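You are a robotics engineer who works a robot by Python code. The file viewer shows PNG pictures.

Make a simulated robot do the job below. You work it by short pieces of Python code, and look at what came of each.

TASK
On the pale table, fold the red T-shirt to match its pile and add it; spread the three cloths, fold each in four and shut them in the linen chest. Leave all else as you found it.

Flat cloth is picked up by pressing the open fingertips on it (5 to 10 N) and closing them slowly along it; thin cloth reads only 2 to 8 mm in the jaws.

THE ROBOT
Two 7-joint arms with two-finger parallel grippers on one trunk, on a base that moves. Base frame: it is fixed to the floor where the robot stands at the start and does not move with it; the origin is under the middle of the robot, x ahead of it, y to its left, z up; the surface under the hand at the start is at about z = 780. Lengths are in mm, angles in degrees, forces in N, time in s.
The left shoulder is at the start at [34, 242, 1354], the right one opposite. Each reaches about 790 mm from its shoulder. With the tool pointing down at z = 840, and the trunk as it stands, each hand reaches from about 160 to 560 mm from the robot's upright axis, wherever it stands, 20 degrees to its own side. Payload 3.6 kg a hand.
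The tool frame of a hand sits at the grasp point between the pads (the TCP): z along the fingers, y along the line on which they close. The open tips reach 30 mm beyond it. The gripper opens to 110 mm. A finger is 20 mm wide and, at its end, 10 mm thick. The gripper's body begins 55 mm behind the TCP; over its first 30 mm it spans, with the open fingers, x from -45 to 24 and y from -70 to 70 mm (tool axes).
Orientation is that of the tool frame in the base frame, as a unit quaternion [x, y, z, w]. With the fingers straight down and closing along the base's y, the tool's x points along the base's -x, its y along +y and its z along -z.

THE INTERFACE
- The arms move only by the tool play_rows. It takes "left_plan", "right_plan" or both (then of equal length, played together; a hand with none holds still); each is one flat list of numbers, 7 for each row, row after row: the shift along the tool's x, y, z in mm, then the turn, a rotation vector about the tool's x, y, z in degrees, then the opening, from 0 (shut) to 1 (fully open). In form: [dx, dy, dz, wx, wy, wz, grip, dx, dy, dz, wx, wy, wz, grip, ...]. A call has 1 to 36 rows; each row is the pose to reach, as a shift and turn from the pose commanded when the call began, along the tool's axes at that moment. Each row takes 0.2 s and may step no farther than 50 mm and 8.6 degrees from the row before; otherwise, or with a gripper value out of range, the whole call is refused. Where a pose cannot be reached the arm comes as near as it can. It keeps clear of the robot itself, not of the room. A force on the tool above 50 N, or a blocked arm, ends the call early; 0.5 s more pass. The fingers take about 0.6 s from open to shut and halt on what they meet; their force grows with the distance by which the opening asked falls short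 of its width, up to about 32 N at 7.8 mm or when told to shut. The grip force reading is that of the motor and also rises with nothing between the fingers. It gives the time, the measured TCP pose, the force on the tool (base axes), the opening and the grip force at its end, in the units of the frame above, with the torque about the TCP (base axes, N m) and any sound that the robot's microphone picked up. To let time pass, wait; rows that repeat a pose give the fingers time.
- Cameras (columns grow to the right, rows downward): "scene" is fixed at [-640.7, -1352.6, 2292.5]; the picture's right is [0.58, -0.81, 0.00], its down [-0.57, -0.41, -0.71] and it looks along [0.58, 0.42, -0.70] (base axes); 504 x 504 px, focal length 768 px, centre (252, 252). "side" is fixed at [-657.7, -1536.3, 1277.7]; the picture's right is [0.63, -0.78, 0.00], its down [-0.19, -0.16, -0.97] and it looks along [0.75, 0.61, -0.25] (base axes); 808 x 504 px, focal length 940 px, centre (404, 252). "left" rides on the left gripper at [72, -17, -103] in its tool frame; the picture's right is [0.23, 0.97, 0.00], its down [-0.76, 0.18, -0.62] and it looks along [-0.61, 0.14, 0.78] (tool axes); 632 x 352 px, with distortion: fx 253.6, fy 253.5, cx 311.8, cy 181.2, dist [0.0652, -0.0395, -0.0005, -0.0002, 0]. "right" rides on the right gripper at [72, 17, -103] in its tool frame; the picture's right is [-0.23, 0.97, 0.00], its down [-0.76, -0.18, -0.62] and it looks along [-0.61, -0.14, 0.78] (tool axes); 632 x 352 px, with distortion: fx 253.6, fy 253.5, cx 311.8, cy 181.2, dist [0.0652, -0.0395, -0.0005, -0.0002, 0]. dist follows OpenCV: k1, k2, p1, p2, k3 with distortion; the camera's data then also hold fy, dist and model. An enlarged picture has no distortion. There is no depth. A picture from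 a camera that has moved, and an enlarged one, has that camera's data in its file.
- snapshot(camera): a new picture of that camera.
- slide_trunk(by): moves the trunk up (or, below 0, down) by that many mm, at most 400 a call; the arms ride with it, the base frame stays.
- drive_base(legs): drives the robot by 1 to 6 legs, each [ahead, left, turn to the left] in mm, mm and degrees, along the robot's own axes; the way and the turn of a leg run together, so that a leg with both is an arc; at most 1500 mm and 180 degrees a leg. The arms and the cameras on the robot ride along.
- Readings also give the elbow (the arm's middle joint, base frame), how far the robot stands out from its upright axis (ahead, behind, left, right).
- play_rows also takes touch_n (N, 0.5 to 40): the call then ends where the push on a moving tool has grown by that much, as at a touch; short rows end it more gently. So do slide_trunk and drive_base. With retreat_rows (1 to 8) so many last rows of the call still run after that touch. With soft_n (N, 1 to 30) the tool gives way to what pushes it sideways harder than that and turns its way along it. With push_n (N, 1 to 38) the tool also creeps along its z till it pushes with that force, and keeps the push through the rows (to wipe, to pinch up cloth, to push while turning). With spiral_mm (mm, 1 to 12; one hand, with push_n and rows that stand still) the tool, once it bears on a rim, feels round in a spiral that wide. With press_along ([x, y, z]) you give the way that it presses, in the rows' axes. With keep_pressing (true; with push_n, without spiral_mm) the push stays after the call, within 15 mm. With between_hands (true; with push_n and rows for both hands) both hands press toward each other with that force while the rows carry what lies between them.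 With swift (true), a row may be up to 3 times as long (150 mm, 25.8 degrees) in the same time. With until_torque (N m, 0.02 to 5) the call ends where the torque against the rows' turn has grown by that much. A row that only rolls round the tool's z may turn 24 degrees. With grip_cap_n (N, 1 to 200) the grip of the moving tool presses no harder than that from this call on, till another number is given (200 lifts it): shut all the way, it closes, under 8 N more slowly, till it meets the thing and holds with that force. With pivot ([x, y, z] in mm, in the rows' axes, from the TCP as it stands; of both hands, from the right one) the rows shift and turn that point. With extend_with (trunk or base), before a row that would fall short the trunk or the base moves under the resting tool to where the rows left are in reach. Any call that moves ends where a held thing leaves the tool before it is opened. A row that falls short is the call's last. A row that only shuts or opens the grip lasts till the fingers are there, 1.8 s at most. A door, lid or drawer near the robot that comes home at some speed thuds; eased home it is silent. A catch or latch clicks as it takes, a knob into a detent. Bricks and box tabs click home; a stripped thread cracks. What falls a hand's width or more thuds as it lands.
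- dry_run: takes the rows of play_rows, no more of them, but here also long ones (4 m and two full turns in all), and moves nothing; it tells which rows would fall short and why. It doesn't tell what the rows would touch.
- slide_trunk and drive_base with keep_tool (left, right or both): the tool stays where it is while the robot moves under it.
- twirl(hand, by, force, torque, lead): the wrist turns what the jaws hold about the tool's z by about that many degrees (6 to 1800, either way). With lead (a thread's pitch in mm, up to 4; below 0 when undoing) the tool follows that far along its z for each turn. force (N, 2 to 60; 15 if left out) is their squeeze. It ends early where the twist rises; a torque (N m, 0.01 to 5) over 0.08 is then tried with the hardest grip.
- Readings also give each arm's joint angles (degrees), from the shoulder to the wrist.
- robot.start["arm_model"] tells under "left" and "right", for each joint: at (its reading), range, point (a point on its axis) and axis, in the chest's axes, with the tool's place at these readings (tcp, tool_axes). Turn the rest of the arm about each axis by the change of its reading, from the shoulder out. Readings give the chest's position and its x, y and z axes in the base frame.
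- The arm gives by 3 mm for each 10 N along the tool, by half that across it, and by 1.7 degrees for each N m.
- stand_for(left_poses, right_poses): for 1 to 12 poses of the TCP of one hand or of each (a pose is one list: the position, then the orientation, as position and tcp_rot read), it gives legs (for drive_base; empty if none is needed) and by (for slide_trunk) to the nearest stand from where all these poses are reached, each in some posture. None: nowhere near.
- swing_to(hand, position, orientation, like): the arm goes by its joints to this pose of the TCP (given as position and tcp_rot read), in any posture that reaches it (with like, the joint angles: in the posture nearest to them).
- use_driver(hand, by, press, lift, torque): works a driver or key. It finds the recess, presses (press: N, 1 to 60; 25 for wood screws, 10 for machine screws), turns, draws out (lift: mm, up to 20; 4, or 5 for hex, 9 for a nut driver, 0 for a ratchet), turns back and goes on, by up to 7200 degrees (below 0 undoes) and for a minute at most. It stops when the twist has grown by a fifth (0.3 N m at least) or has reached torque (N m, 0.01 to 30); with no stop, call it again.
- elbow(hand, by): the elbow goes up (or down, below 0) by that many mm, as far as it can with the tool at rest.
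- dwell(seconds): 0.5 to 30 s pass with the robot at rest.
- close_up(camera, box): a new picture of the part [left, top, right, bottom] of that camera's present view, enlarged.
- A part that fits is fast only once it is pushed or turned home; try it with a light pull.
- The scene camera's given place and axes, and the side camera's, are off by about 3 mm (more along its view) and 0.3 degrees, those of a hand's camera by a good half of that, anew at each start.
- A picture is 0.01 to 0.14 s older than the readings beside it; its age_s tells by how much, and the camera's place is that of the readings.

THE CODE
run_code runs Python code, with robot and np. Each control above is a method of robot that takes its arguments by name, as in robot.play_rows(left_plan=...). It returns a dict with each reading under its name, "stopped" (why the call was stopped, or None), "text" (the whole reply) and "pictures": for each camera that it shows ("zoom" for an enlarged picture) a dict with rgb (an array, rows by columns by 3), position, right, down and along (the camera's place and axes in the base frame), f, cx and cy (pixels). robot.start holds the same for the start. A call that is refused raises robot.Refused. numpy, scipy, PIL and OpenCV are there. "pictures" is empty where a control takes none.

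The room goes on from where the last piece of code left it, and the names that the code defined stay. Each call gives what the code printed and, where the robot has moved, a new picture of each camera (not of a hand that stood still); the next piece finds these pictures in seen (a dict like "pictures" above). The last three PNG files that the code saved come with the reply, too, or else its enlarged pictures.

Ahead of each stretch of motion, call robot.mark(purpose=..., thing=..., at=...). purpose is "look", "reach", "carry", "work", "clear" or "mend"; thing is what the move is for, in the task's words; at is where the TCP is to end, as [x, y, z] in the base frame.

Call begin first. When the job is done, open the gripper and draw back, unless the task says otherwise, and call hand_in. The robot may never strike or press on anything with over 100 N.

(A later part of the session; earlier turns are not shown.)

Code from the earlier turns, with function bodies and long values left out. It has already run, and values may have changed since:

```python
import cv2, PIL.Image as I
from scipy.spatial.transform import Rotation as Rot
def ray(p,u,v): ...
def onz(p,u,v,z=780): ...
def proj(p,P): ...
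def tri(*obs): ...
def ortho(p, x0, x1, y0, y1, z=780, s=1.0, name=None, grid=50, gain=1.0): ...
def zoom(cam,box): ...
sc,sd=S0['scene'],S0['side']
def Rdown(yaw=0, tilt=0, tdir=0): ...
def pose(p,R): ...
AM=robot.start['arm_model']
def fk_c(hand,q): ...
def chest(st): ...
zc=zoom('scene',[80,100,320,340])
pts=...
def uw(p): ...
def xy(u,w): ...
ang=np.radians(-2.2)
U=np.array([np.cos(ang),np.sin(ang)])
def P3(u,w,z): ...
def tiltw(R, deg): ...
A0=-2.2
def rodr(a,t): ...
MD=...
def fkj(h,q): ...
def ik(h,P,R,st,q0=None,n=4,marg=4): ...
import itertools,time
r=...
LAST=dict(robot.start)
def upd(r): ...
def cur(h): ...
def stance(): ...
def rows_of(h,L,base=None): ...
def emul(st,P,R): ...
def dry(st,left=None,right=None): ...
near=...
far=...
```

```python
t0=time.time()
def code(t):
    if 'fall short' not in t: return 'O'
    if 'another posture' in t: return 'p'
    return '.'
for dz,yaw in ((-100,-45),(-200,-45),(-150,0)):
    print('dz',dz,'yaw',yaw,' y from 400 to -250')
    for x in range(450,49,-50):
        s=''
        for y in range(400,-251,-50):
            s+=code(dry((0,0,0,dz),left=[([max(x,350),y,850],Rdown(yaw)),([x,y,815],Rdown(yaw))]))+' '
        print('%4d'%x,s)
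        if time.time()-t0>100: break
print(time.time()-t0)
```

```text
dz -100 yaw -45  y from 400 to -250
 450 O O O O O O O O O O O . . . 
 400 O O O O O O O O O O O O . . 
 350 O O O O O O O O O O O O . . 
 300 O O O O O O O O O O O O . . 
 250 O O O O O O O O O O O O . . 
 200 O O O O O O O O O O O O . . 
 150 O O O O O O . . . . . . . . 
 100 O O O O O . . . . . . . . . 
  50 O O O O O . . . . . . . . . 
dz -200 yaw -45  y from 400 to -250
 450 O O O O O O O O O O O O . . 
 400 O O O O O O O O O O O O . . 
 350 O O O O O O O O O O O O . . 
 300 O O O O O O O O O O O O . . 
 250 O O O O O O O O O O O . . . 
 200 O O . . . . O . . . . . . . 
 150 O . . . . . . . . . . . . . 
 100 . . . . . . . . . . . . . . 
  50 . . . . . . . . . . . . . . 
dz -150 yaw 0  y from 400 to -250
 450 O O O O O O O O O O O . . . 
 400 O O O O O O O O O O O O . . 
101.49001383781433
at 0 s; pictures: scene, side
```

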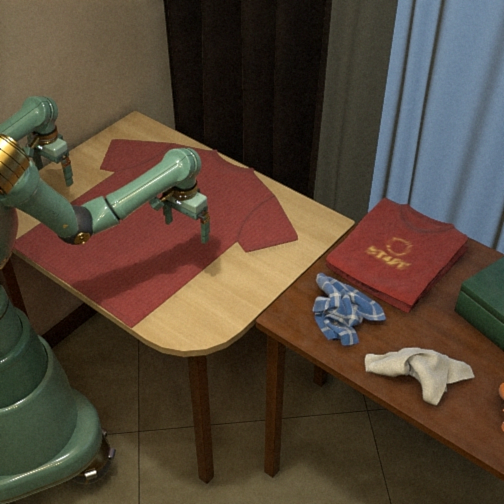

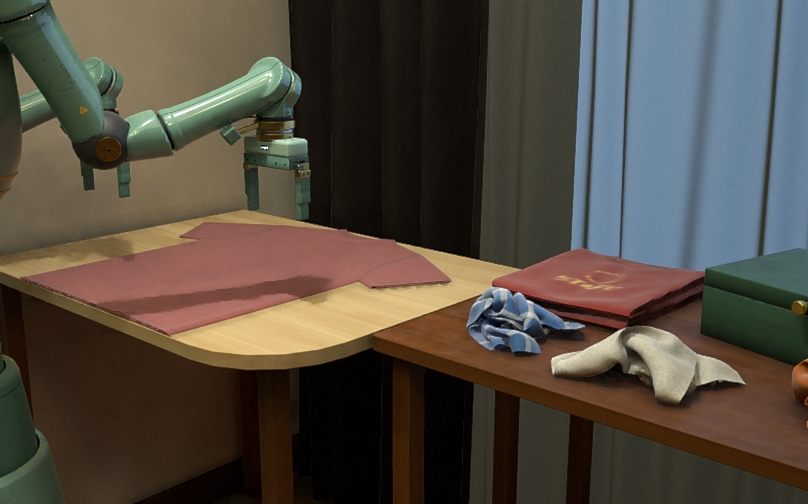

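```python
def tip2tcp(Ptip,R,d=30): return np.array(Ptip,float)-R.apply([0,0,d])
ZT=783
def TP(u,w,h,R): return (tip2tcp(P3(u,w,ZT+h),R),R)
Rf=Rdown(A0-8,15,A0-8); Rn=Rdown(A0)
farA=[TP(520,-340,25,Rf),TP(520,-340,0,Rf),TP(520,-260,125,Rf)]
nearA=[TP(50,-208,25,Rn),TP(50,-208,0,Rn),TP(50,-200,40,Rn)]
for st in [(50,-215,-60,-130),(50,-215,-60,-110),(40,-215,-55,-130)]:
    print(st,dry(st,farA,nearA))
    print(ik('left',*farA[1],st),ik('right',*nearA[1],st))
farB=[TP(520,-140,170,Rf),TP(520,-20,120,tiltw(Rf,-10)),TP(520,48,15,tiltw(Rf,-20))]
nearB=[TP(50,-130,50,Rn),TP(50,-100,35,tiltw(Rn,-10)),TP(50,-84,10,tiltw(Rn,-20))]
for st in [(50,-95,-60,-130),(50,-120,-55,-130)]:
    print(st,dry(st,farB,nearB))
    print(ik('left',*farB[2],st),ik('right',*nearB[2],st))
```

```text
(50, -215, -60, -130) right hand would fall short: row 1 (row 1: the arm would meet the robot's body; short by 49.0 mm and 5.0 degrees; no clear posture reaches the last pose from here; it does with the base -71.0 mm ahead and 71.0 to the left; with extend_with the robot looks for a place from which the rows are in reach)
(0.2, array([ 45.2,  21.7, -11.1,  46.2,  40.6, -92.5,  71.3]), array([ 483.1, -261.2, 1030. ])) (0.2, array([  2.9, -19. , -56.5,  92.7, 115.8, 139.7, 123.1]), array([ -23.3, -321.9,  937.6]))
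(50, -215, -60, -110) right hand would fall short: row 1 (row 1: the arm would meet the robot's body; short by 58.0 mm and 6.0 degrees; no clear posture reaches the last pose from here; it does with the base -71.0 mm ahead and 71.0 to the left; with extend_with the robot looks for a place from which the rows are in reach)
(0.0, array([ 46.3,  21.1, -12.8,  40.4,  38.9, -86.4,  68.9]), array([ 482.1, -267.1, 1053.2])) (0.2, array([  1.5, -19. , -55.2,  89.7, 119.7, 132.4, 127.2]), array([ -26.7, -316.7,  957.1]))
(40, -215, -55, -130) right hand would fall short: row 1 (row 1: the arm would meet the robot's body; short by 34.0 mm and 3.0 degrees; no clear posture reaches the last pose from here; it does with the base -71.0 mm ahead and 71.0 to the left; with extend_with the robot looks for a place from which the rows are in reach)
(0.1, array([ 58.8,  15. , -18.3,  22.7,  36.4, -78.7,  63. ]), array([ 472.1, -285.2, 1080. ])) (0.1, array([  2.9, -19. , -53.2,  93.4, 114.9, 139.8, 124.6]), array([ -23.6, -329.6,  937.3]))
(50, -95, -60, -130) right hand would fall short: row 2, 3 (row 2: the arm would meet the robot's body; short by 32.0 mm and 9.0 degrees; no clear posture reaches the last pose from here; it does with the base 0.0 mm ahead and 100.0 to the left and the trunk moved by 150.0; with extend_with the robot looks for a place from which the rows are in reach)
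(0.0, array([ -5.9,  30.3,  38.5,  89.7,  70.7, -93.8,  47. ]), array([420.6,  92.8, 963.6])) (0.1, array([ 10. , -19. , -75. ,  86.9, 102.3, 147.7, 131.8]), array([  -6.7, -223.4,  942.3]))
(50, -120, -55, -130) right hand would fall short: row 2, 3 (row 2: the arm would meet the robot's body; short by 32.0 mm and 9.0 degrees; no clear posture reaches the last pose from here; it does with the base -71.0 mm ahead and 71.0 to the left; with extend_with the robot looks for a place from which the rows are in reach)
(0.4, array([ -1.2,  30.6,  34.4,  87.5,  70.5, -94.8,  44.9]), array([415.5,  80.9, 963.1])) (0.1, array([  9.3, -19. , -75.7,  87.3,  98.3, 152.5, 133.2]), array([   2.5, -249.5,  941.7]))
at 0 s; pictures: scene, side
```

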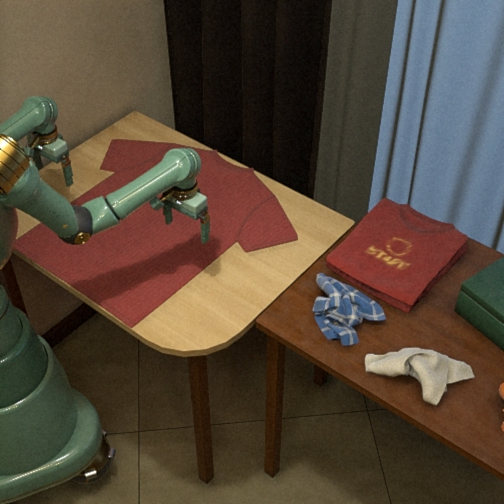

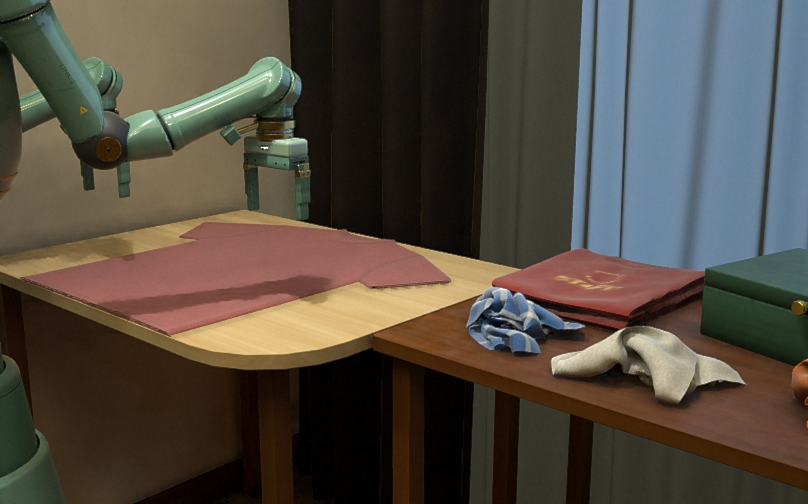

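```python
Rf=Rdown(A0-10,22,A0-10)
farA=[TP(520,-340,25,Rf),TP(520,-340,0,Rf),TP(520,-280,110,Rf)]
for un in (50,70):
 for st in [(45,-190,-60,-100),(45,-170,-60,-100),(45,-190,-55,-100)]:
  for yw in (0,-25):
    Rn=Rdown(A0+yw)
    nearA=[(P3(un+80,-300,900),Rn),TP(un,-208,25,Rn),TP(un,-208,0,Rn),TP(un,-195,45,Rn)]
    print(un,st,yw,dry(st,None,nearA)[:150], ik('left',*farA[1],st)[0:2])
```

```text
50 (45, -190, -60, -100) 0 right hand would fall short: row 1, 2, 3, 4 (row 1: the arm would meet the other arm; short by 121.0 mm and 13.0 degrees; no clear posture reaches the (0.1, array([ 48.2,  19.2, -19.3,  35. ,  32. , -74.7,  68.8]))
50 (45, -190, -60, -100) -25 right hand would fall short: row 1, 2, 3, 4 (row 1: the arm would meet the other arm; short by 121.0 mm and 8.0 degrees; no clear posture reaches the  (0.1, array([ 48.2,  19.2, -19.3,  35. ,  32. , -74.7,  68.8]))
50 (45, -170, -60, -100) 0 right hand would fall short: row 1, 2, 3, 4 (row 1: the arm would meet the other arm; short by 111.0 mm and 13.0 degrees; the last pose is in reach wi (0.4, array([ 58.2,  14.8, -22.9,  15.7,  29.2, -63.8,  64.2]))
50 (45, -170, -60, -100) -25 right hand would fall short: row 1, 2, 3, 4 (row 1: the arm would meet the other arm; short by 122.0 mm and 9.0 degrees; no clear posture reaches the  (0.4, array([ 58.2,  14.8, -22.9,  15.7,  29.2, -63.8,  64.2]))
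50 (45, -190, -55, -100) 0 right hand would fall short: row 1, 2, 3, 4 (row 1: the arm would meet the other arm; short by 89.0 mm and 10.0 degrees; the last pose is in reach wit (4.3, array([ 62.3,   9.7, -26.4,   8. ,  28.7, -58.4,  60.7]))
50 (45, -190, -55, -100) -25 right hand would fall short: row 1, 2, 3, 4 (row 1: the arm would meet the other arm; short by 96.0 mm and 6.0 degrees; no clear posture reaches the l (4.3, array([ 62.3,   9.7, -26.4,   8. ,  28.7, -58.4,  60.7]))
70 (45, -190, -60, -100) 0 right hand would fall short: row 1, 2, 3, 4 (row 1: the arm would meet the other arm; short by 138.0 mm and 15.0 degrees; no clear posture reaches the (0.1, array([ 48.2,  19.2, -19.3,  35. ,  32. , -74.7,  68.8]))
70 (45, -190, -60, -100) -25 right hand would fall short: row 1, 2, 3, 4 (row 1: the arm would meet the other arm; short by 148.0 mm and 9.0 degrees; no clear posture reaches the  (0.1, array([ 48.2,  19.2, -19.3,  35. ,  32. , -74.7,  68.8]))
70 (45, -170, -60, -100) 0 right hand would fall short: row 1, 2, 3, 4 (row 1: the arm would meet the other arm; short by 126.0 mm and 14.0 degrees; no clear posture reaches the (0.4, array([ 58.2,  14.8, -22.9,  15.7,  29.2, -63.8,  64.2]))
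70 (45, -170, -60, -100) -25 right hand would fall short: row 1, 2, 3, 4 (row 1: the arm would meet the robot's body; short by 142.0 mm and 9.0 degrees; the last pose is in reach  (0.4, array([ 58.2,  14.8, -22.9,  15.7,  29.2, -63.8,  64.2]))
70 (45, -190, -55, -100) 0 right hand would fall short: row 1, 2, 3, 4 (row 1: the arm would meet the other arm; short by 105.0 mm and 12.0 degrees; no clear posture reaches the (4.3, array([ 62.3,   9.7, -26.4,   8. ,  28.7, -58.4,  60.7]))
70 (45, -190, -55, -100) -25 right hand would fall short: row 1, 2, 3, 4 (row 1: the arm would meet the other arm; short by 119.0 mm and 7.0 degrees; no clear posture reaches the  (4.3, array([ 62.3,   9.7, -26.4,   8. ,  28.7, -58.4,  60.7]))
at 0 s; pictures: scene, side
```

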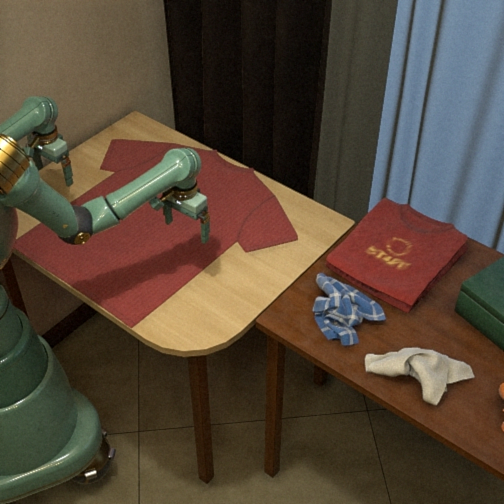

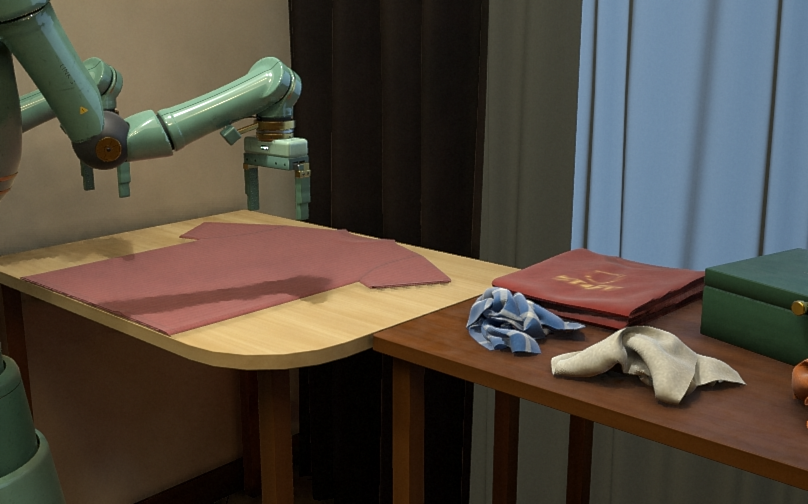

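```python
Rf=Rdown(A0-8,12,A0-8)
farA=[TP(520,-340,25,Rf),TP(520,-340,0,Rf),TP(520,-330,70,Rf)]
st=(55,-280,-55,-110)
print(dry(st,farA,None),ik('left',*farA[1],st))
for st in [(40,-110,-50,-110),(40,-110,-55,-110),(30,-110,-50,-110)]:
  for un in (35,55):
    Rn=Rdown(A0)
    farB=[TP(520,-165,100,Rf),TP(520,-165,110,Rf),TP(520,-165,110,Rf),TP(520,-140,160,Rf),TP(520,-20,120,tiltw(Rf,-10)),TP(520,48,15,tiltw(Rf,-20)),TP(520,70,60,tiltw(Rf,-20))]
    nearB=[TP(un,-260,60,Rn),TP(un,-208,25,Rn),TP(un,-208,0,Rn),TP(un,-145,50,Rn),TP(un,-105,35,tiltw(Rn,-8)),TP(un,-84,10,tiltw(Rn,-15)),TP(un,-80,50,tiltw(Rn,-15))]
    print(st,un,dry(st,farB,nearB)[:250])
```

```text
every row is in reach (0.0, array([ 40.5,  21.4,  -9.9,  50.9,  43.8, -94.8,  68.1]), array([ 480.3, -275.5, 1032.5]))
(40, -110, -50, -110) 35 right hand would fall short: row 5, 7 (row 5: the arm would meet the robot's body; short by 6.0 mm and 1.0 degrees; no clear posture reaches the last pose from here; it does with the base -71.0 mm ahead and 71.0 to the left; with extend_with the robo
(40, -110, -50, -110) 55 right hand would fall short: row 5, 6 (row 5: the arm would meet the robot's body; short by 30.0 mm and 6.0 degrees; no clear posture reaches the last pose from here; it does with the base -71.0 mm ahead and 71.0 to the left; with extend_with the rob
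(40, -110, -55, -110) 35 right hand would fall short: row 5, 6, 7 (row 5: the arm would meet the robot's body; short by 22.0 mm and 4.0 degrees; no clear posture reaches the last pose from here; it does with the base -71.0 mm ahead and 71.0 to the left; with extend_with the 
(40, -110, -55, -110) 55 right hand would fall short: row 5, 6, 7 (row 5: the arm would meet the robot's body; short by 38.0 mm and 7.0 degrees; no clear posture reaches the last pose from here; it does with the base 0.0 mm ahead and 100.0 to the left and the trunk moved by 
(30, -110, -50, -110) 35 right hand would fall short: row 5 (row 5: the arm would meet the robot's body; short by 14.0 mm and 2.0 degrees; no clear posture reaches the last pose from here; it does with the base -71.0 mm ahead and 71.0 to the left; with extend_with the robot 
(30, -110, -50, -110) 55 right hand would fall short: row 5, 6, 7 (row 5: the arm would meet the robot's body; short by 30.0 mm and 6.0 degrees; no clear posture reaches the last pose from here; it does with the base 0.0 mm ahead and 100.0 to the left and the trunk moved by
at 0 s; pictures: scene, side
```

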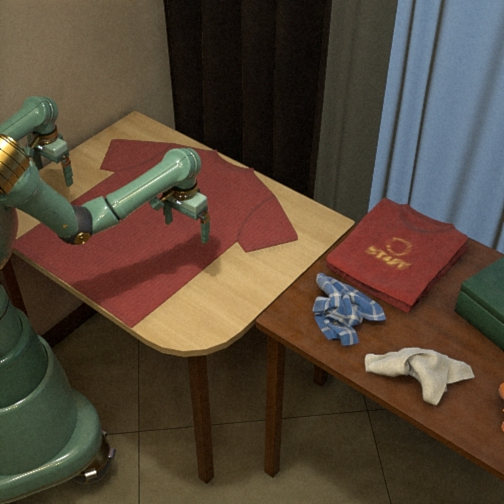

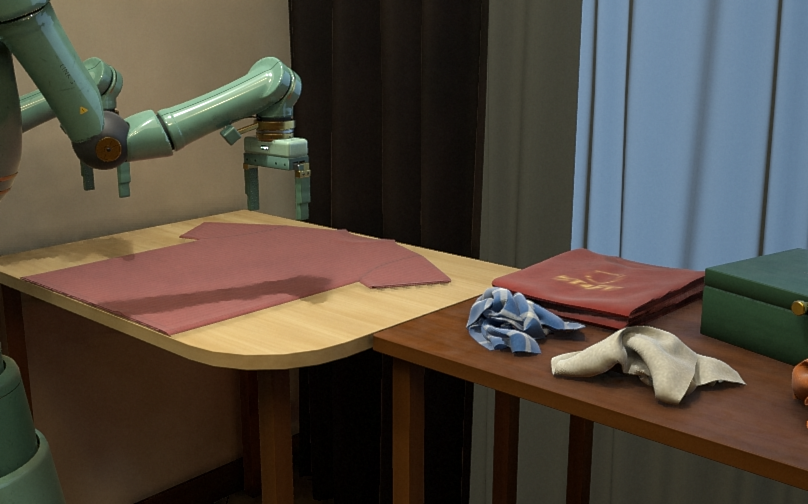

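```python
from scipy.spatial.transform import Slerp
from scipy.interpolate import PchipInterpolator
GR={'left':1.0,'right':1.0}
def G(mm): return mm/110.
def show(r,extra=()):
    s='t=%.1f stopped=%s'%(r['time'],r['stopped'])
    for h in('left','right'):
        if h+'_position' in r: s+='\n  %s p=%s F=%s gap=%s gf=%s'%(h,r[h+'_position'],r[h+'_wrist_force'],r[h+'_finger_gap'],r[h+'_gripper_force'])
    known=('time','left_','right_','trunk travel','robot x','stands out','chest ')
    ex=[l for l in r['text'].split('\n') if l.strip() and not l.startswith(known)]
    if ex: s+='\n  '+' | '.join(ex)[:600]
    print(s)
def sample(plans,v=30,wv=7,minrows=None,ease=True):
    # plans: {hand:[(P,R,g),...]} equal lengths; returns rows per hand
    hs=list(plans); n=len(plans[hs[0]]); K={}
    for h in hs:
        p,R=cur(h); L=[(p,R,GR[h])]
        for a in plans[h]: L.append((np.array(a[0],float),a[1],a[2] if len(a)>2 and a[2] is not None else L[-1][2]))
        K[h]=L
    T=[0]
    vs=v if hasattr(v,'__len__') else [v]*n
    for i in range(n):
        d=max(max(np.linalg.norm(K[h][i+1][0]-K[h][i][0])/vs[i],np.degrees((K[h][i].__getitem__(1).inv()*K[h][i+1][1]).magnitude())/wv) for h in hs)
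        T.append(T[-1]+max(d,0.3 if not minrows else minrows[i]))
    T=np.array(T); N=max(1,int(np.ceil(T[-1]+(1 if ease else 0))))
    while True:
        s=np.arange(1,N+1)/N
        if ease and N>3:
            sp=np.minimum(1,np.minimum(np.arange(N)+0.8,N-np.arange(N)-0.2)/1.8); s=np.cumsum(sp)/sp.sum()
        ts=np.clip(s*T[-1],0,T[-1]); out={}; ok=True
        for h in hs:
            Pi=PchipInterpolator(T,np.array([a[0] for a in K[h]]))(ts); Ri=Slerp(T,Rot.concatenate([a[1] for a in K[h]]))(ts); gi=np.interp(ts,T,[a[2] for a in K[h]])
            out[h]=[(Pi[k],Ri[k],gi[k]) for k in range(N)]
            pp,Rp=K[h][0][:2]
            for P,R,g in out[h]:
                if np.linalg.norm(P-pp)>47 or np.degrees((Rp.inv()*R).magnitude())>8.2: ok=False
                pp,Rp=P,R
        if ok: return out
        N+=1
def play(out,check=True,quiet=False,**kw):
    hs=list(out); N=len(out[hs[0]]); i=0
    while i<N:
        j=min(N,i+36)
        # keep each call's turn under 170 degrees
        for h in hs:
            R0=cur(h)[1]
            for k in range(i,j):
                if np.degrees((R0.inv()*out[h][k][1]).magnitude())>150: j=max(i+1,k); break
        pl={h+'_plan':rows_of(h,out[h][i:j]) for h in hs}
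        if check:
            t=robot.dry_run(**pl)['text']
            if 'fall short' in t: print('DRY:',t); raise RuntimeError('would fall short')
        r=upd(robot.play_rows(**pl,**kw))
        for h in hs: GR[h]=out[h][j-1][2]
        i=j
        if r['stopped']: break
    if not quiet or r['stopped']: show(r)
    return r
def go(left=None,right=None,v=35,wv=7,minrows=None,check=True,quiet=False,**kw):
    pl={h:L for h,L in(('left',left),('right',right)) if L}
    return play(sample(pl,v,wv,minrows),check,quiet,**kw)
def leg_to(x,y,h,frm=None):
    x0,y0,h0=frm if frm else LAST['robot x, y, heading']; th=np.radians(h-h0); c,s=np.cos(np.radians(h0)),np.sin(np.radians(h0))
    d=np.array([c*(x-x0)+s*(y-y0),-s*(x-x0)+c*(y-y0)])
    if abs(th)>1e-4:
        V=np.array([[np.sin(th),-(1-np.cos(th))],[1-np.cos(th),np.sin(th)]])/th; d=np.linalg.solve(V,d)
    return [float(d[0]),float(d[1]),float(h-h0)]
def drive(*T,**kw):
    legs=[];f=None
    for t in T: legs.append(leg_to(*t,frm=f)); f=t
    r=upd(robot.drive_base(legs=legs,**kw)); print('base',r['robot x, y, heading'],'stopped',r['stopped'],r['stands out']); return r
def trunk(dz,**kw):
    r=upd(robot.slide_trunk(by=float(dz-stance()[3]),**kw)); print('trunk',stance(),r['stopped']); return r
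def mark(p,t,at): robot.mark(purpose=p,thing=t,at=[float(a) for a in at])
Rf=Rdown(A0-12,16,A0-12); Rn=Rdown(A0)
F0=TP(520,-342,30,Rf)
print(dry((55,-290,-48,-115),[F0,TP(520,-342,0,Rf)],[TP(35,-408,70,Rn),TP(35,-408,70,Rn)]))
mark('reach','red T-shirt, right sleeve',F0[0])
drive((55,-290,-48))
show(LAST|{'text':''})
```

```text
every row is in reach
base [57.1, -294.9, -47.4] stopped None [480.0, 330.0, 300.0, 440.0]
t=2.9 stopped=None
  left p=[394.8, -530.8, 953.6] F=[-0.2, -0.3, -0.3] gap=109.9 gf=0.0
  right p=[80.0, -865.5, 967.8] F=[-0.2, -0.1, -0.2] gap=109.9 gf=0.0
at 3 s; pictures: scene, right, left, side
```

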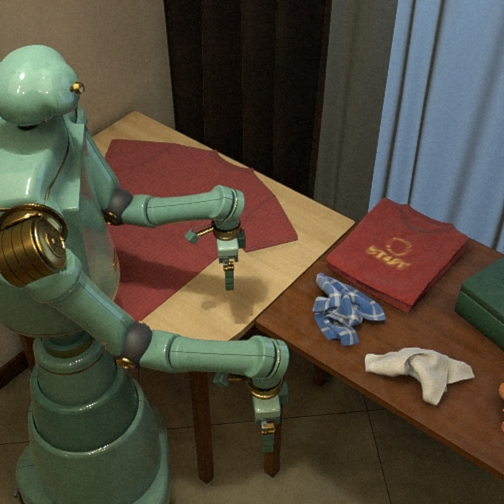

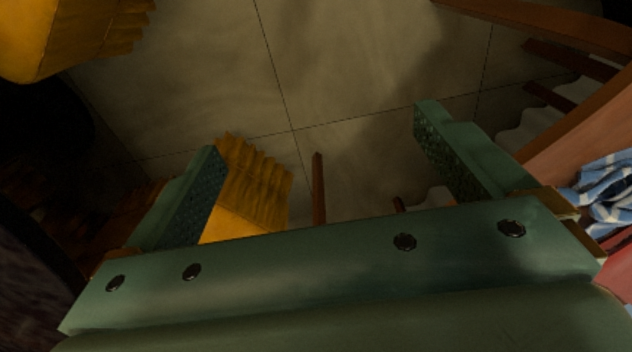

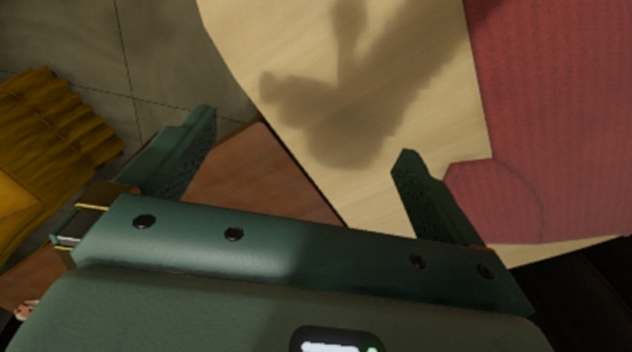

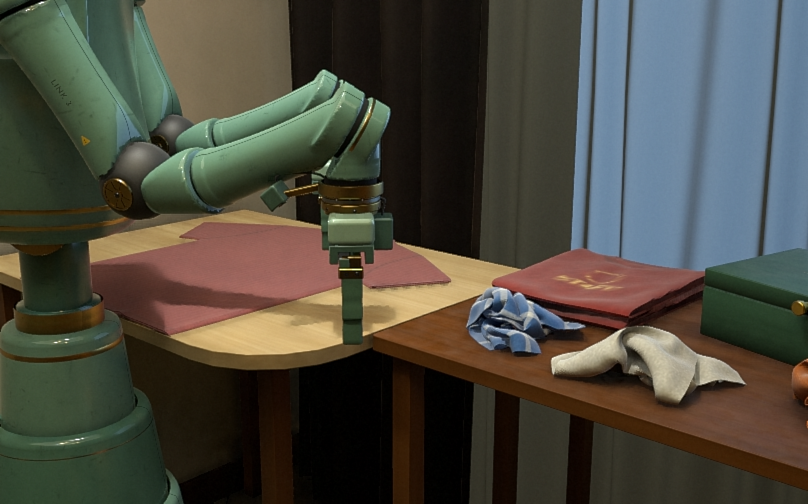

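```python
L1,R1=seen['left'],seen['right']
print('pit',onz(L1,493,158,784),'slv lo',onz(L1,451,163,784),'shoulder',onz(L1,540,243,784))
for n,(u,v) in dict(y1a=(156,10),y1b=(140,48),y1c=(20,82),y2a=(225,133),y2b=(292,172),y2c=(200,243),leg=(318,155),leg2=(398,198),leg3=(527,86),leg4=(527,43)).items(): print(n,onz(R1,u,v,0))
for n,(u,v) in dict(y2a=(50,68),y2b=(124,147)).items(): print('L',n,onz(L1,u,v,0))
print(tri((R1,225,133),(L1,50,68)),tri((R1,292,172),(L1,124,147)))
d=ray(sd,60,245); t=((np.array([57,-295])-sd['position'][:2])@d[:2])/(d[:2]@d[:2]); print('chest bottom',sd['position']+t*d)
a=ortho(R1,-900,1100,-2400,-400,z=0,s=0.45,grid=100,name='a.png',gain=2.2)
zz=zoom('right',[0,0,330,260]); zz=zoom('left',[0,40,250,352])
```

```text
pit [ 612.2 -402.2  784. ] slv lo [ 590.5 -447.2  784. ] shoulder [ 837.3 -372.8  784. ]
y1a [ -375.7 -1161.      0. ]
y1b [ -408.2 -1316.9     0. ]
y1c [ -829. -1696.     0.]
y2a [  -27.2 -1504.3     0. ]
y2b [  346.8 -1551.8     0. ]
y2c [   84.4 -2385.8     0. ]
leg [  411.7 -1392.      0. ]
leg2 [  954.4 -1416.9     0. ]
leg3 [ 981.6 -685.4    0. ]
leg4 [ 833.  -588.6    0. ]
L y2a [   -1.2 -1486.2     0. ]
L y2b [  363.7 -1580.6     0. ]
(array([  -30.4, -1563.8,   -85.8]), array([3.6, 3.6])) (array([  354.6, -1556.4,    10. ]), array([12.9, 12.9]))
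chest bottom [  65.7 -300.1  946.6]
at 3 s; pictures: a.png
```

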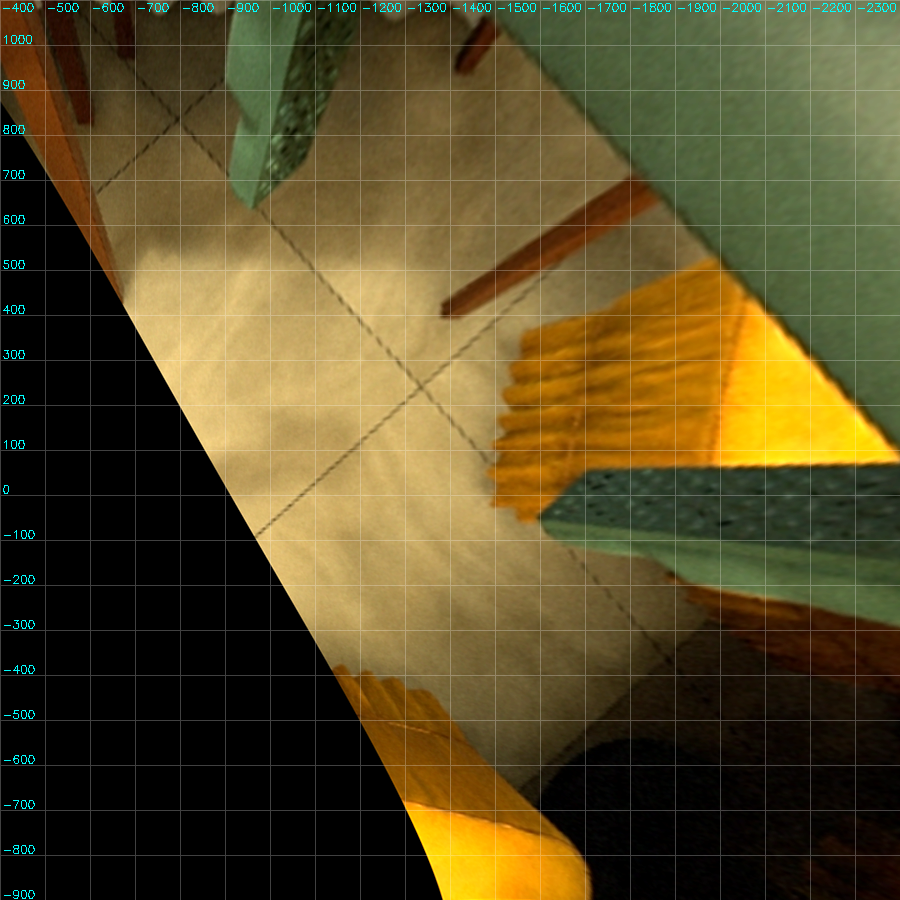

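```python
HM=np.array([212.,-127.7]); A0=-3.0; ang=np.radians(A0); U=np.array([np.cos(ang),np.sin(ang)]); W=np.array([-U[1],U[0]])
Rf=Rdown(A0-12,16,A0-12); Rn=Rdown(A0)
F0=TP(526,-340,35+115,Rf); N0=TP(35,-418,70+115,Rn)
go(left=[(*F0,G(46))],right=[(*N0,G(46))],v=40)
trunk(-115)
print(cur('left')[0],cur('right')[0])
```

```text
t=6.3 stopped=None
  left p=[712.5, -491.3, 962.1] F=[-0.4, -0.2, -0.4] gap=45.9 gf=0.0
  right p=[225.3, -546.2, 998.4] F=[0.0, -0.1, 0.1] gap=45.9 gf=0.1
  left joints allow a turn about the tool's z of: [250.0, -160.0] | right joints allow a turn about the tool's z of: [40.0, -320.0]
trunk (57.1, -294.6, -47.4, -115.20000000000005) None
[ 712.  -491.5  848.6] [ 225.3 -545.7  884.4]
at 8 s; pictures: scene, right, left, side
```

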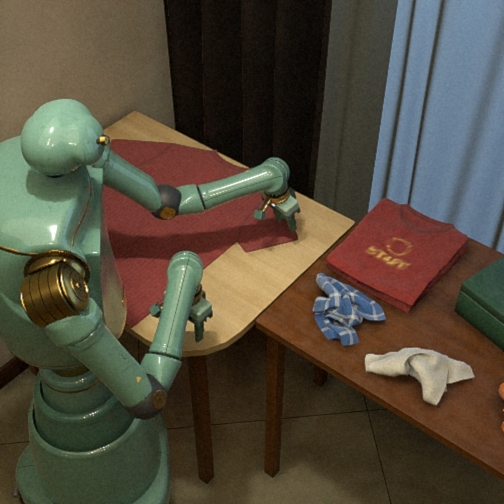

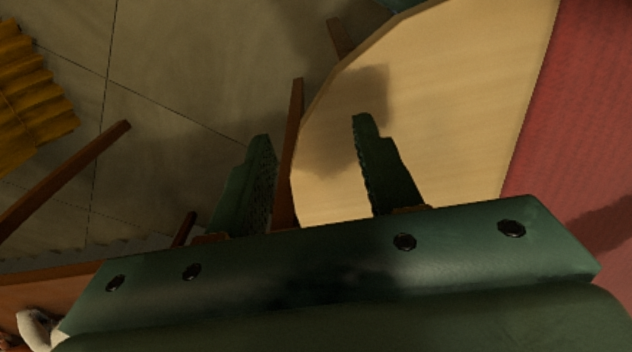

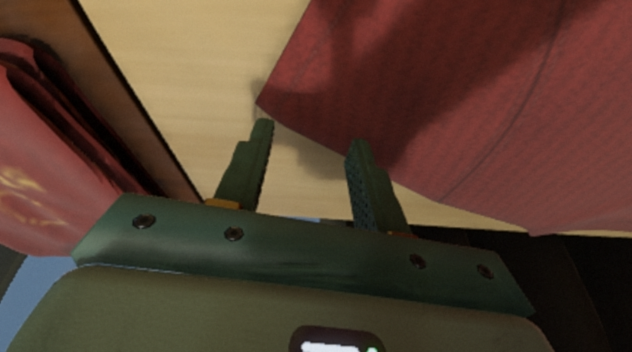

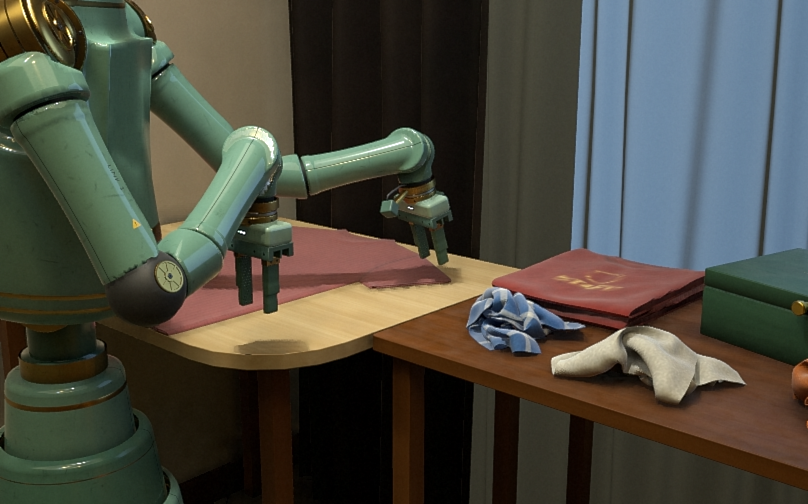

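```python
L2=seen['left']
for z in (780,784,788): print(z,uw(onz(L2,256,102,z)),uw(onz(L2,440,201,z)),uw(onz(L2,311,0,z)))
print(tri((L2,256,102),(zc,457,293)), tri((L2,440,201),(L1,540,243)))
def overlay(p,P,name,scale=1.5,col=(0,255,0)):
    im=cv2.resize(np.ascontiguousarray(p['rgb']),None,fx=scale,fy=scale,interpolation=cv2.INTER_CUBIC)
    for a in P:
        u,v=proj(p,a)*scale; cv2.circle(im,(int(u),int(v)),3,col,-1)
    I.fromarray(im).save(name)
def tips(P,R,gap):
    return [P+R.apply([sx*10,sy*(gap/2+t),30]) for sx in(-1,1) for sy in(-1,1) for t in (0,10)]
overlay(L2,tips(*cur('left'),46)+tips(*TP(526,-340,0,Rf),46),'a.png',2)
```

```text
780 [ 533.8 -380.7] [ 647.  -205.4] [ 471.2 -342.4]
784 [ 530.7 -379.4] [ 640.9 -208.8] [ 469.8 -342.2]
788 [ 527.6 -378.1] [ 634.8 -212.3] [ 468.4 -342. ]
(array([ 720.5, -533.3,  788.4]), array([1.4, 1.4])) (array([ 834.3, -373.3,  787. ]), array([1.2, 1.2]))
at 8 s; pictures: a.png
```

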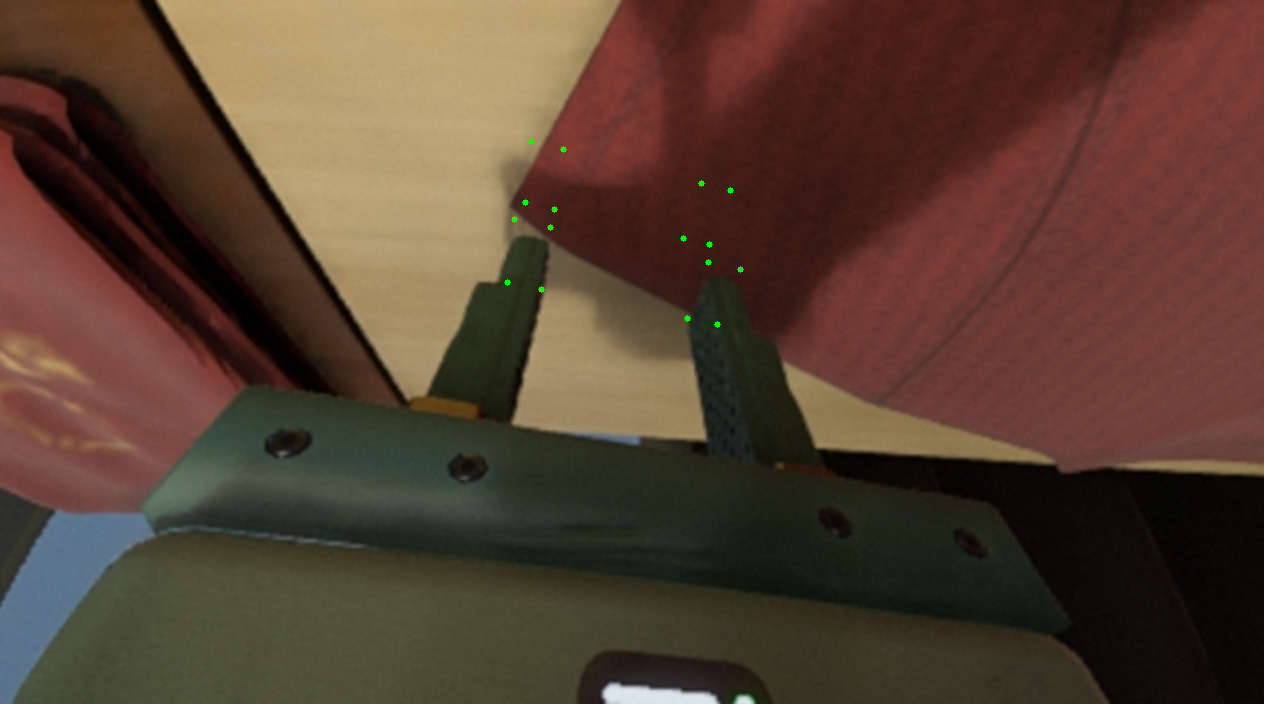

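```python
def pinch(spec,n=8,push=7,pre=2,quiet=False,**kw):
    # spec {hand: side}; side=+1: the finger at +y(tool) stays put, -1: the other one, 0: both move
    pl={}
    for h,side in spec.items():
        g0=GR[h]*110; rows=[]
        for k in range(pre): rows+=[0,0,0,0,0,0,GR[h]]
        for k in range(1,n+1):
            g=g0*(1-k/n); rows+=[0,side*(g0-max(g,4))/2,0,0,0,0,g/110]
        rows+=[0,side*(g0-4)/2,0,0,0,0,0]
        pl[h+'_plan']=[float(a) for a in rows]
    r=upd(robot.play_rows(**pl,push_n=push,**kw))
    for h in spec: GR[h]=0
    if not quiet: show(r)
    return r
T=TP(530,-336,11,Rf)
mark('reach','red T-shirt, right sleeve',T[0])
go(left=[T],v=20)
r=pinch({'left':+1},press_along=[float(a) for a in Rf.inv().apply([0,0,-1])])
print(r['text'])
```

```text
t=9.4 stopped=None
  left p=[715.6, -488.4, 821.7] F=[-0.2, -0.5, -0.3] gap=45.9 gf=0.1
  right p=[225.8, -546.1, 883.6] F=[-0.1, 0.1, 0.0] gap=45.9 gf=0.0
  left joints allow a turn about the tool's z of: [250.0, -160.0]
t=16.5 stopped=None
  left p=[721.3, -469.4, 816.1] F=[-2.3, -0.9, 8.6] gap=5.5 gf=3.7
  right p=[225.1, -545.8, 883.8] F=[-0.3, -0.1, 0.2] gap=45.9 gf=0.0
  left joints allow a turn about the tool's z of: [250.0, -170.0]
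time: 16.5
left_position: [721.3, -469.4, 816.1]
left_tcp_rot: [0.131, 0.982, -0.019, 0.137]
left_wrist_force: [-2.3, -0.9, 8.6]
left_moment: [0.01, 0.07, 0.0]
left_finger_gap: 5.5
left_gripper_force: 3.7
left_joint angles: [39.0, 9.2, 5.7, 62.5, 28.3, -98.0, 52.9]
left_elbow: [441.9, -278.0, 995.9]
right_position: [225.1, -545.8, 883.8]
right_tcp_rot: [0.025, 1.0, 0.0, 0.0]
right_wrist_force: [-0.3, -0.1, 0.2]
right_moment: [0.01, -0.03, 0.0]
right_finger_gap: 45.9
right_gripper_force: 0.0
right_joint angles: [29.4, 13.6, -57.5, 119.8, 136.4, 164.0, 131.0]
right_elbow: [-25.9, -633.0, 960.1]
left joints allow a turn about the tool's z of: [250.0, -170.0]
trunk travel left (down, up): [-354.0, 409.0]
robot x, y, heading: [57.1, -294.6, -47.4]
stands out: [610.0, 330.0, 420.0, 360.0]
chest position: [81.8, -321.1, 1239.7]
chest axes: [[0.6719, -0.7334, -0.1039], [0.7374, 0.6755, 0.0004], [0.0698, -0.0769, 0.9946]]
at 17 s; pictures: scene, left, side
```

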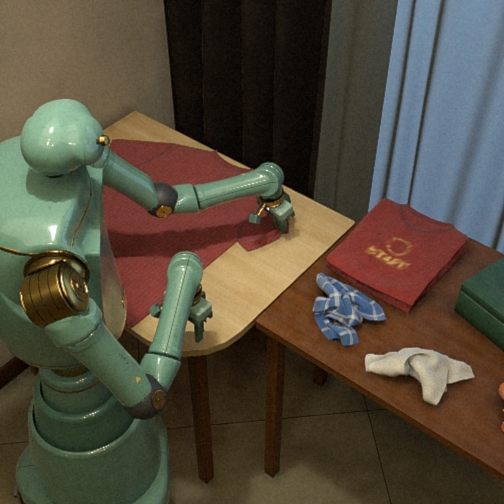

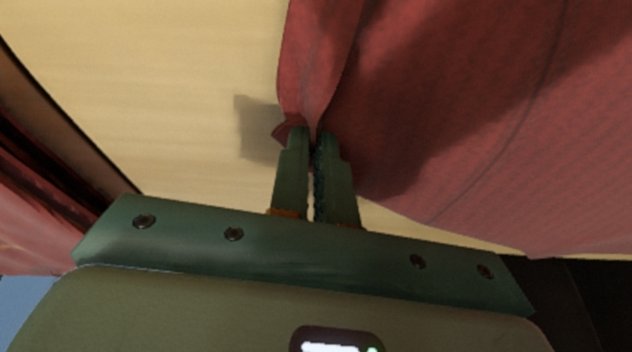

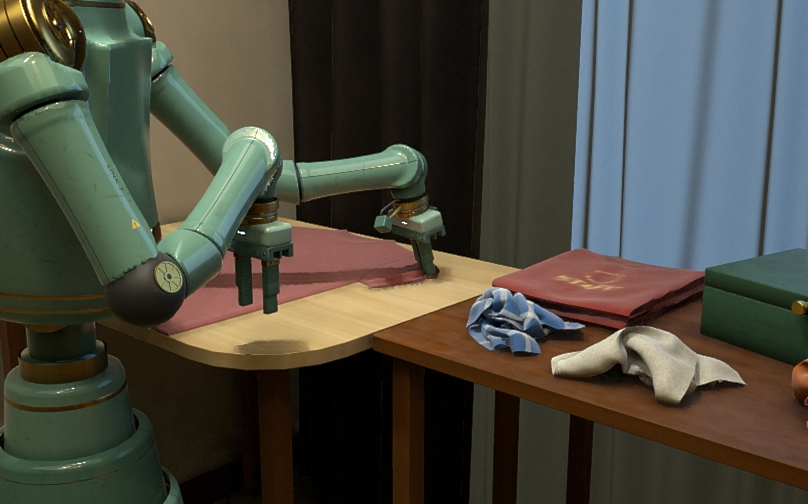

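```python
T=TP(532,-300,72,Rf)
mark('work','red T-shirt, right side fold',TP(532,45,15,Rf)[0])
go(left=[TP(533,-313,30,Rf),T],v=22)
zz=zoom('side',[300,170,520,330])
```

```text
t=17.9 stopped=None
  left p=[719.3, -451.5, 879.3] F=[-0.3, -0.3, -0.7] gap=3.7 gf=32.0
  right p=[225.7, -546.3, 883.4] F=[-0.2, 0.0, -0.1] gap=45.9 gf=0.0
  left joints allow a turn about the tool's z of: [250.0, -180.0]
at 18 s; pictures: scene, left, side, 377_zoom.png
```

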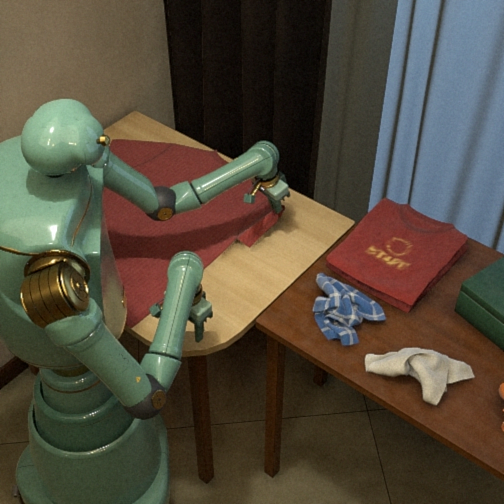

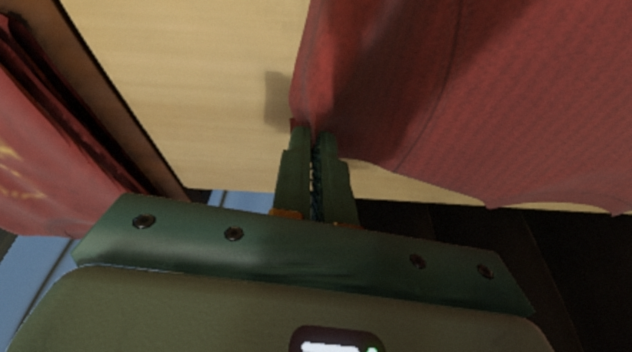

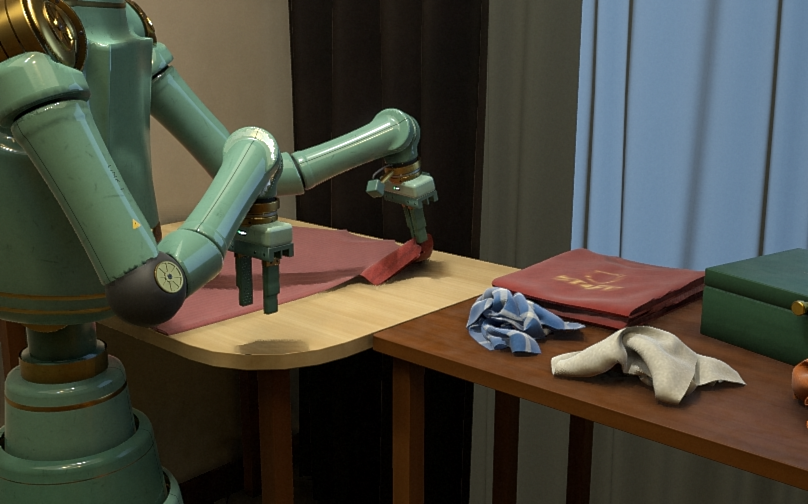

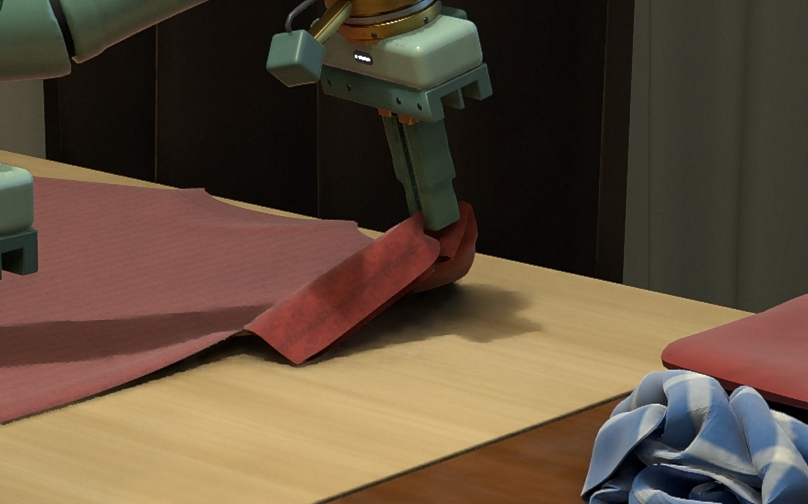

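```python
for st in [(45,-95,-47.4,-115.2),(40,-70,-47.4,-115.2),(40,-90,-40,-115.2)]:
    un=35
    farB=[TP(532,-100,85,Rf),TP(532,-100,85,Rf),TP(532,-100,85,Rf),TP(532,-40,100,Rf),TP(532,15,60,tiltw(Rf,-10)),TP(532,42,15,tiltw(Rf,-20)),TP(532,70,60,tiltw(Rf,-20))]
    nearB=[TP(un,-230,60,Rn),TP(un,-218,25,Rn),TP(un,-218,0,Rn),TP(un,-150,50,Rn),TP(un,-100,35,tiltw(Rn,-8)),TP(un,-78,10,tiltw(Rn,-15)),TP(un,-70,50,tiltw(Rn,-15))]
    print(st,dry(st,farB,nearB)[:250])
```

```text
(45, -95, -47.4, -115.2) right hand would fall short: row 6, 7 (row 6: the arm would meet the robot's body; short by 26.0 mm and 6.0 degrees; the last pose is in reach with the trunk moved by 100.0 mm; with extend_with the robot looks for a place from which the rows are in r
(40, -70, -47.4, -115.2) right hand would fall short: row 7 (row 7: the arm would meet the robot's body; short by 36.0 mm and 0.0 degrees; the last pose is in reach with the trunk moved by 50.0 mm; with extend_with the robot looks for a place from which the rows are in reach
(40, -90, -40, -115.2) right hand would fall short: row 7 (row 7: the arm would meet the robot's body; short by 41.0 mm and 0.0 degrees; the last pose is in reach with the trunk moved by 50.0 mm; with extend_with the robot looks for a place from which the rows are in reach
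at 18 s; pictures: scene, side
```

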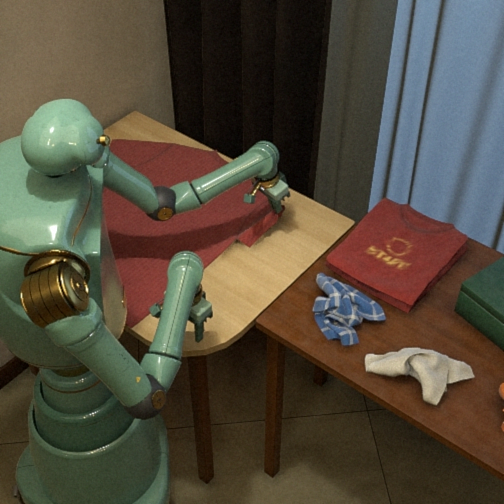

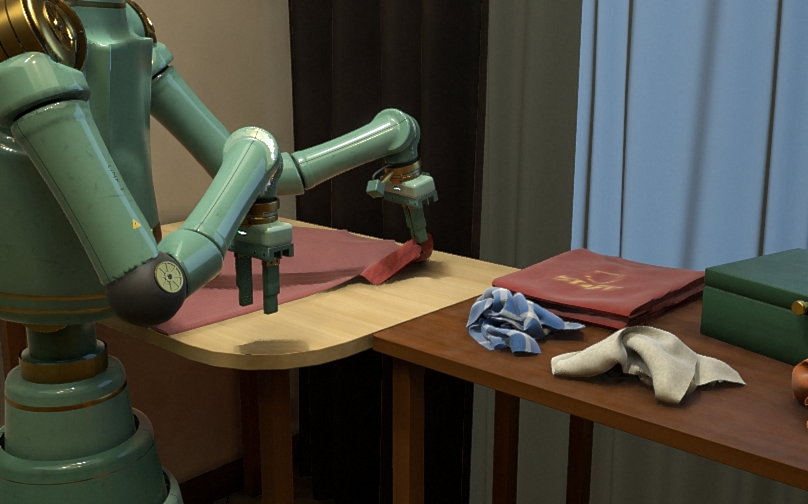

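```python
go(left=[TP(532,-290,100,Rf)],v=25,quiet=True)
drive((62,-165,-47.4))
print(uw(cur('left')[0]+Rf.apply([0,0,30])),uw(cur('right')[0]))
T=TP(38,-218,30,Rn)
mark('reach','red T-shirt, right hem corner',T[0])
go(right=[T],v=25)
```

```text
base [62.5, -164.5, -47.6] stopped None [590.0, 300.0, 440.0, 360.0]
[ 529.6 -160.6] [  33.7 -287.2]
t=22.4 stopped=None
  left p=[724.4, -314.2, 912.0] F=[-0.2, -0.1, -0.7] gap=3.7 gf=32.0
  right p=[239.0, -347.7, 842.8] F=[-0.3, 0.2, -0.2] gap=45.9 gf=0.1
  right joints allow a turn about the tool's z of: [50.0, -340.0]
at 22 s; pictures: scene, right, left, side
```

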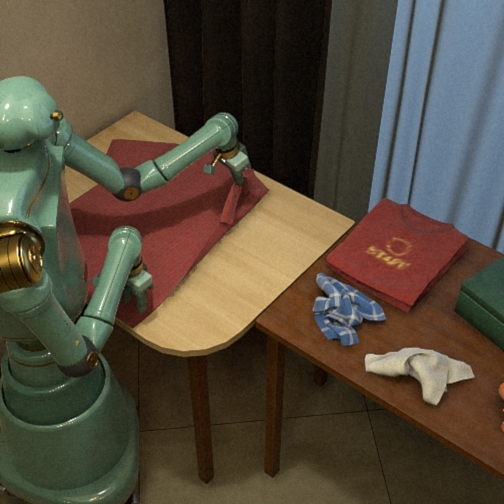

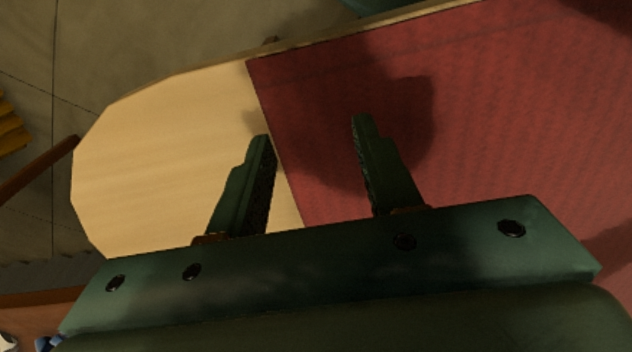

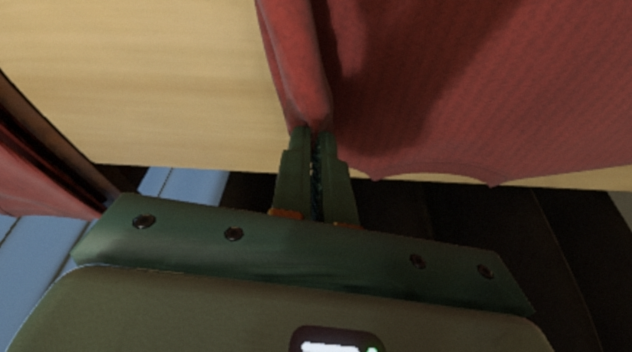

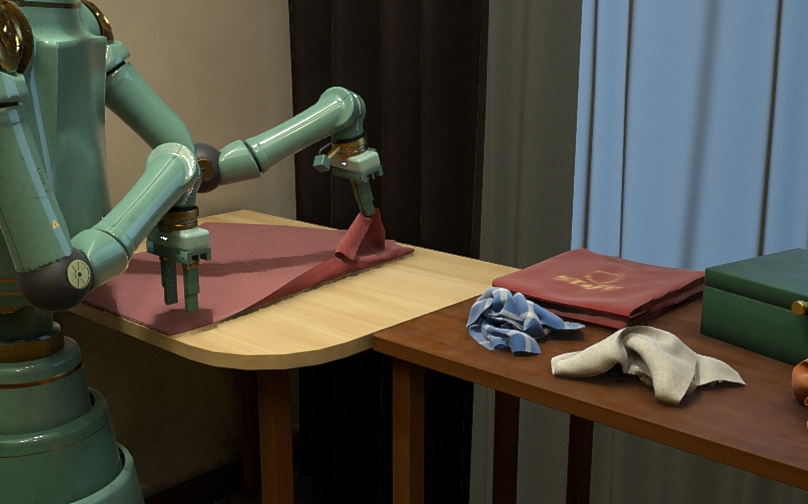

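```python
R2=seen['right']
c1=uw(onz(R2,246,60,786)); c2=uw(onz(R2,304,228,787)); print(c1,c2,uw(onz(R2,487,0,786)))
print('neck',uw(onz(seen['left'],375,181,784)),uw(onz(seen['left'],493,186,784)))
wedge=c1[1]+(c2[1]-c1[1])*(35-c1[0])/(c2[0]-c1[0]); print(wedge)
T=TP(c1[0]+32,wedge+10+23,9,Rn)
go(right=[T],v=20,quiet=True)
r=pinch({'right':+1},n=6,pre=1)
zz=zoom('side',[100,170,440,360])
```

```text
[  -5.5 -247.5] [ 142.9 -250.2] [  -3.8 -117.7]
neck [703.4 -77.8] [700.2  75.1]
-248.2636003252815
t=25.4 stopped=None
  left p=[724.4, -314.1, 912.0] F=[-0.5, 0.0, -0.7] gap=3.7 gf=32.2
  right p=[227.9, -323.0, 814.7] F=[-0.1, 0.0, 0.0] gap=0.0 gf=22.1
  right joints allow a turn about the tool's z of: [20.0, -350.0]
at 25 s; pictures: scene, right, side, 392_zoom.png
```

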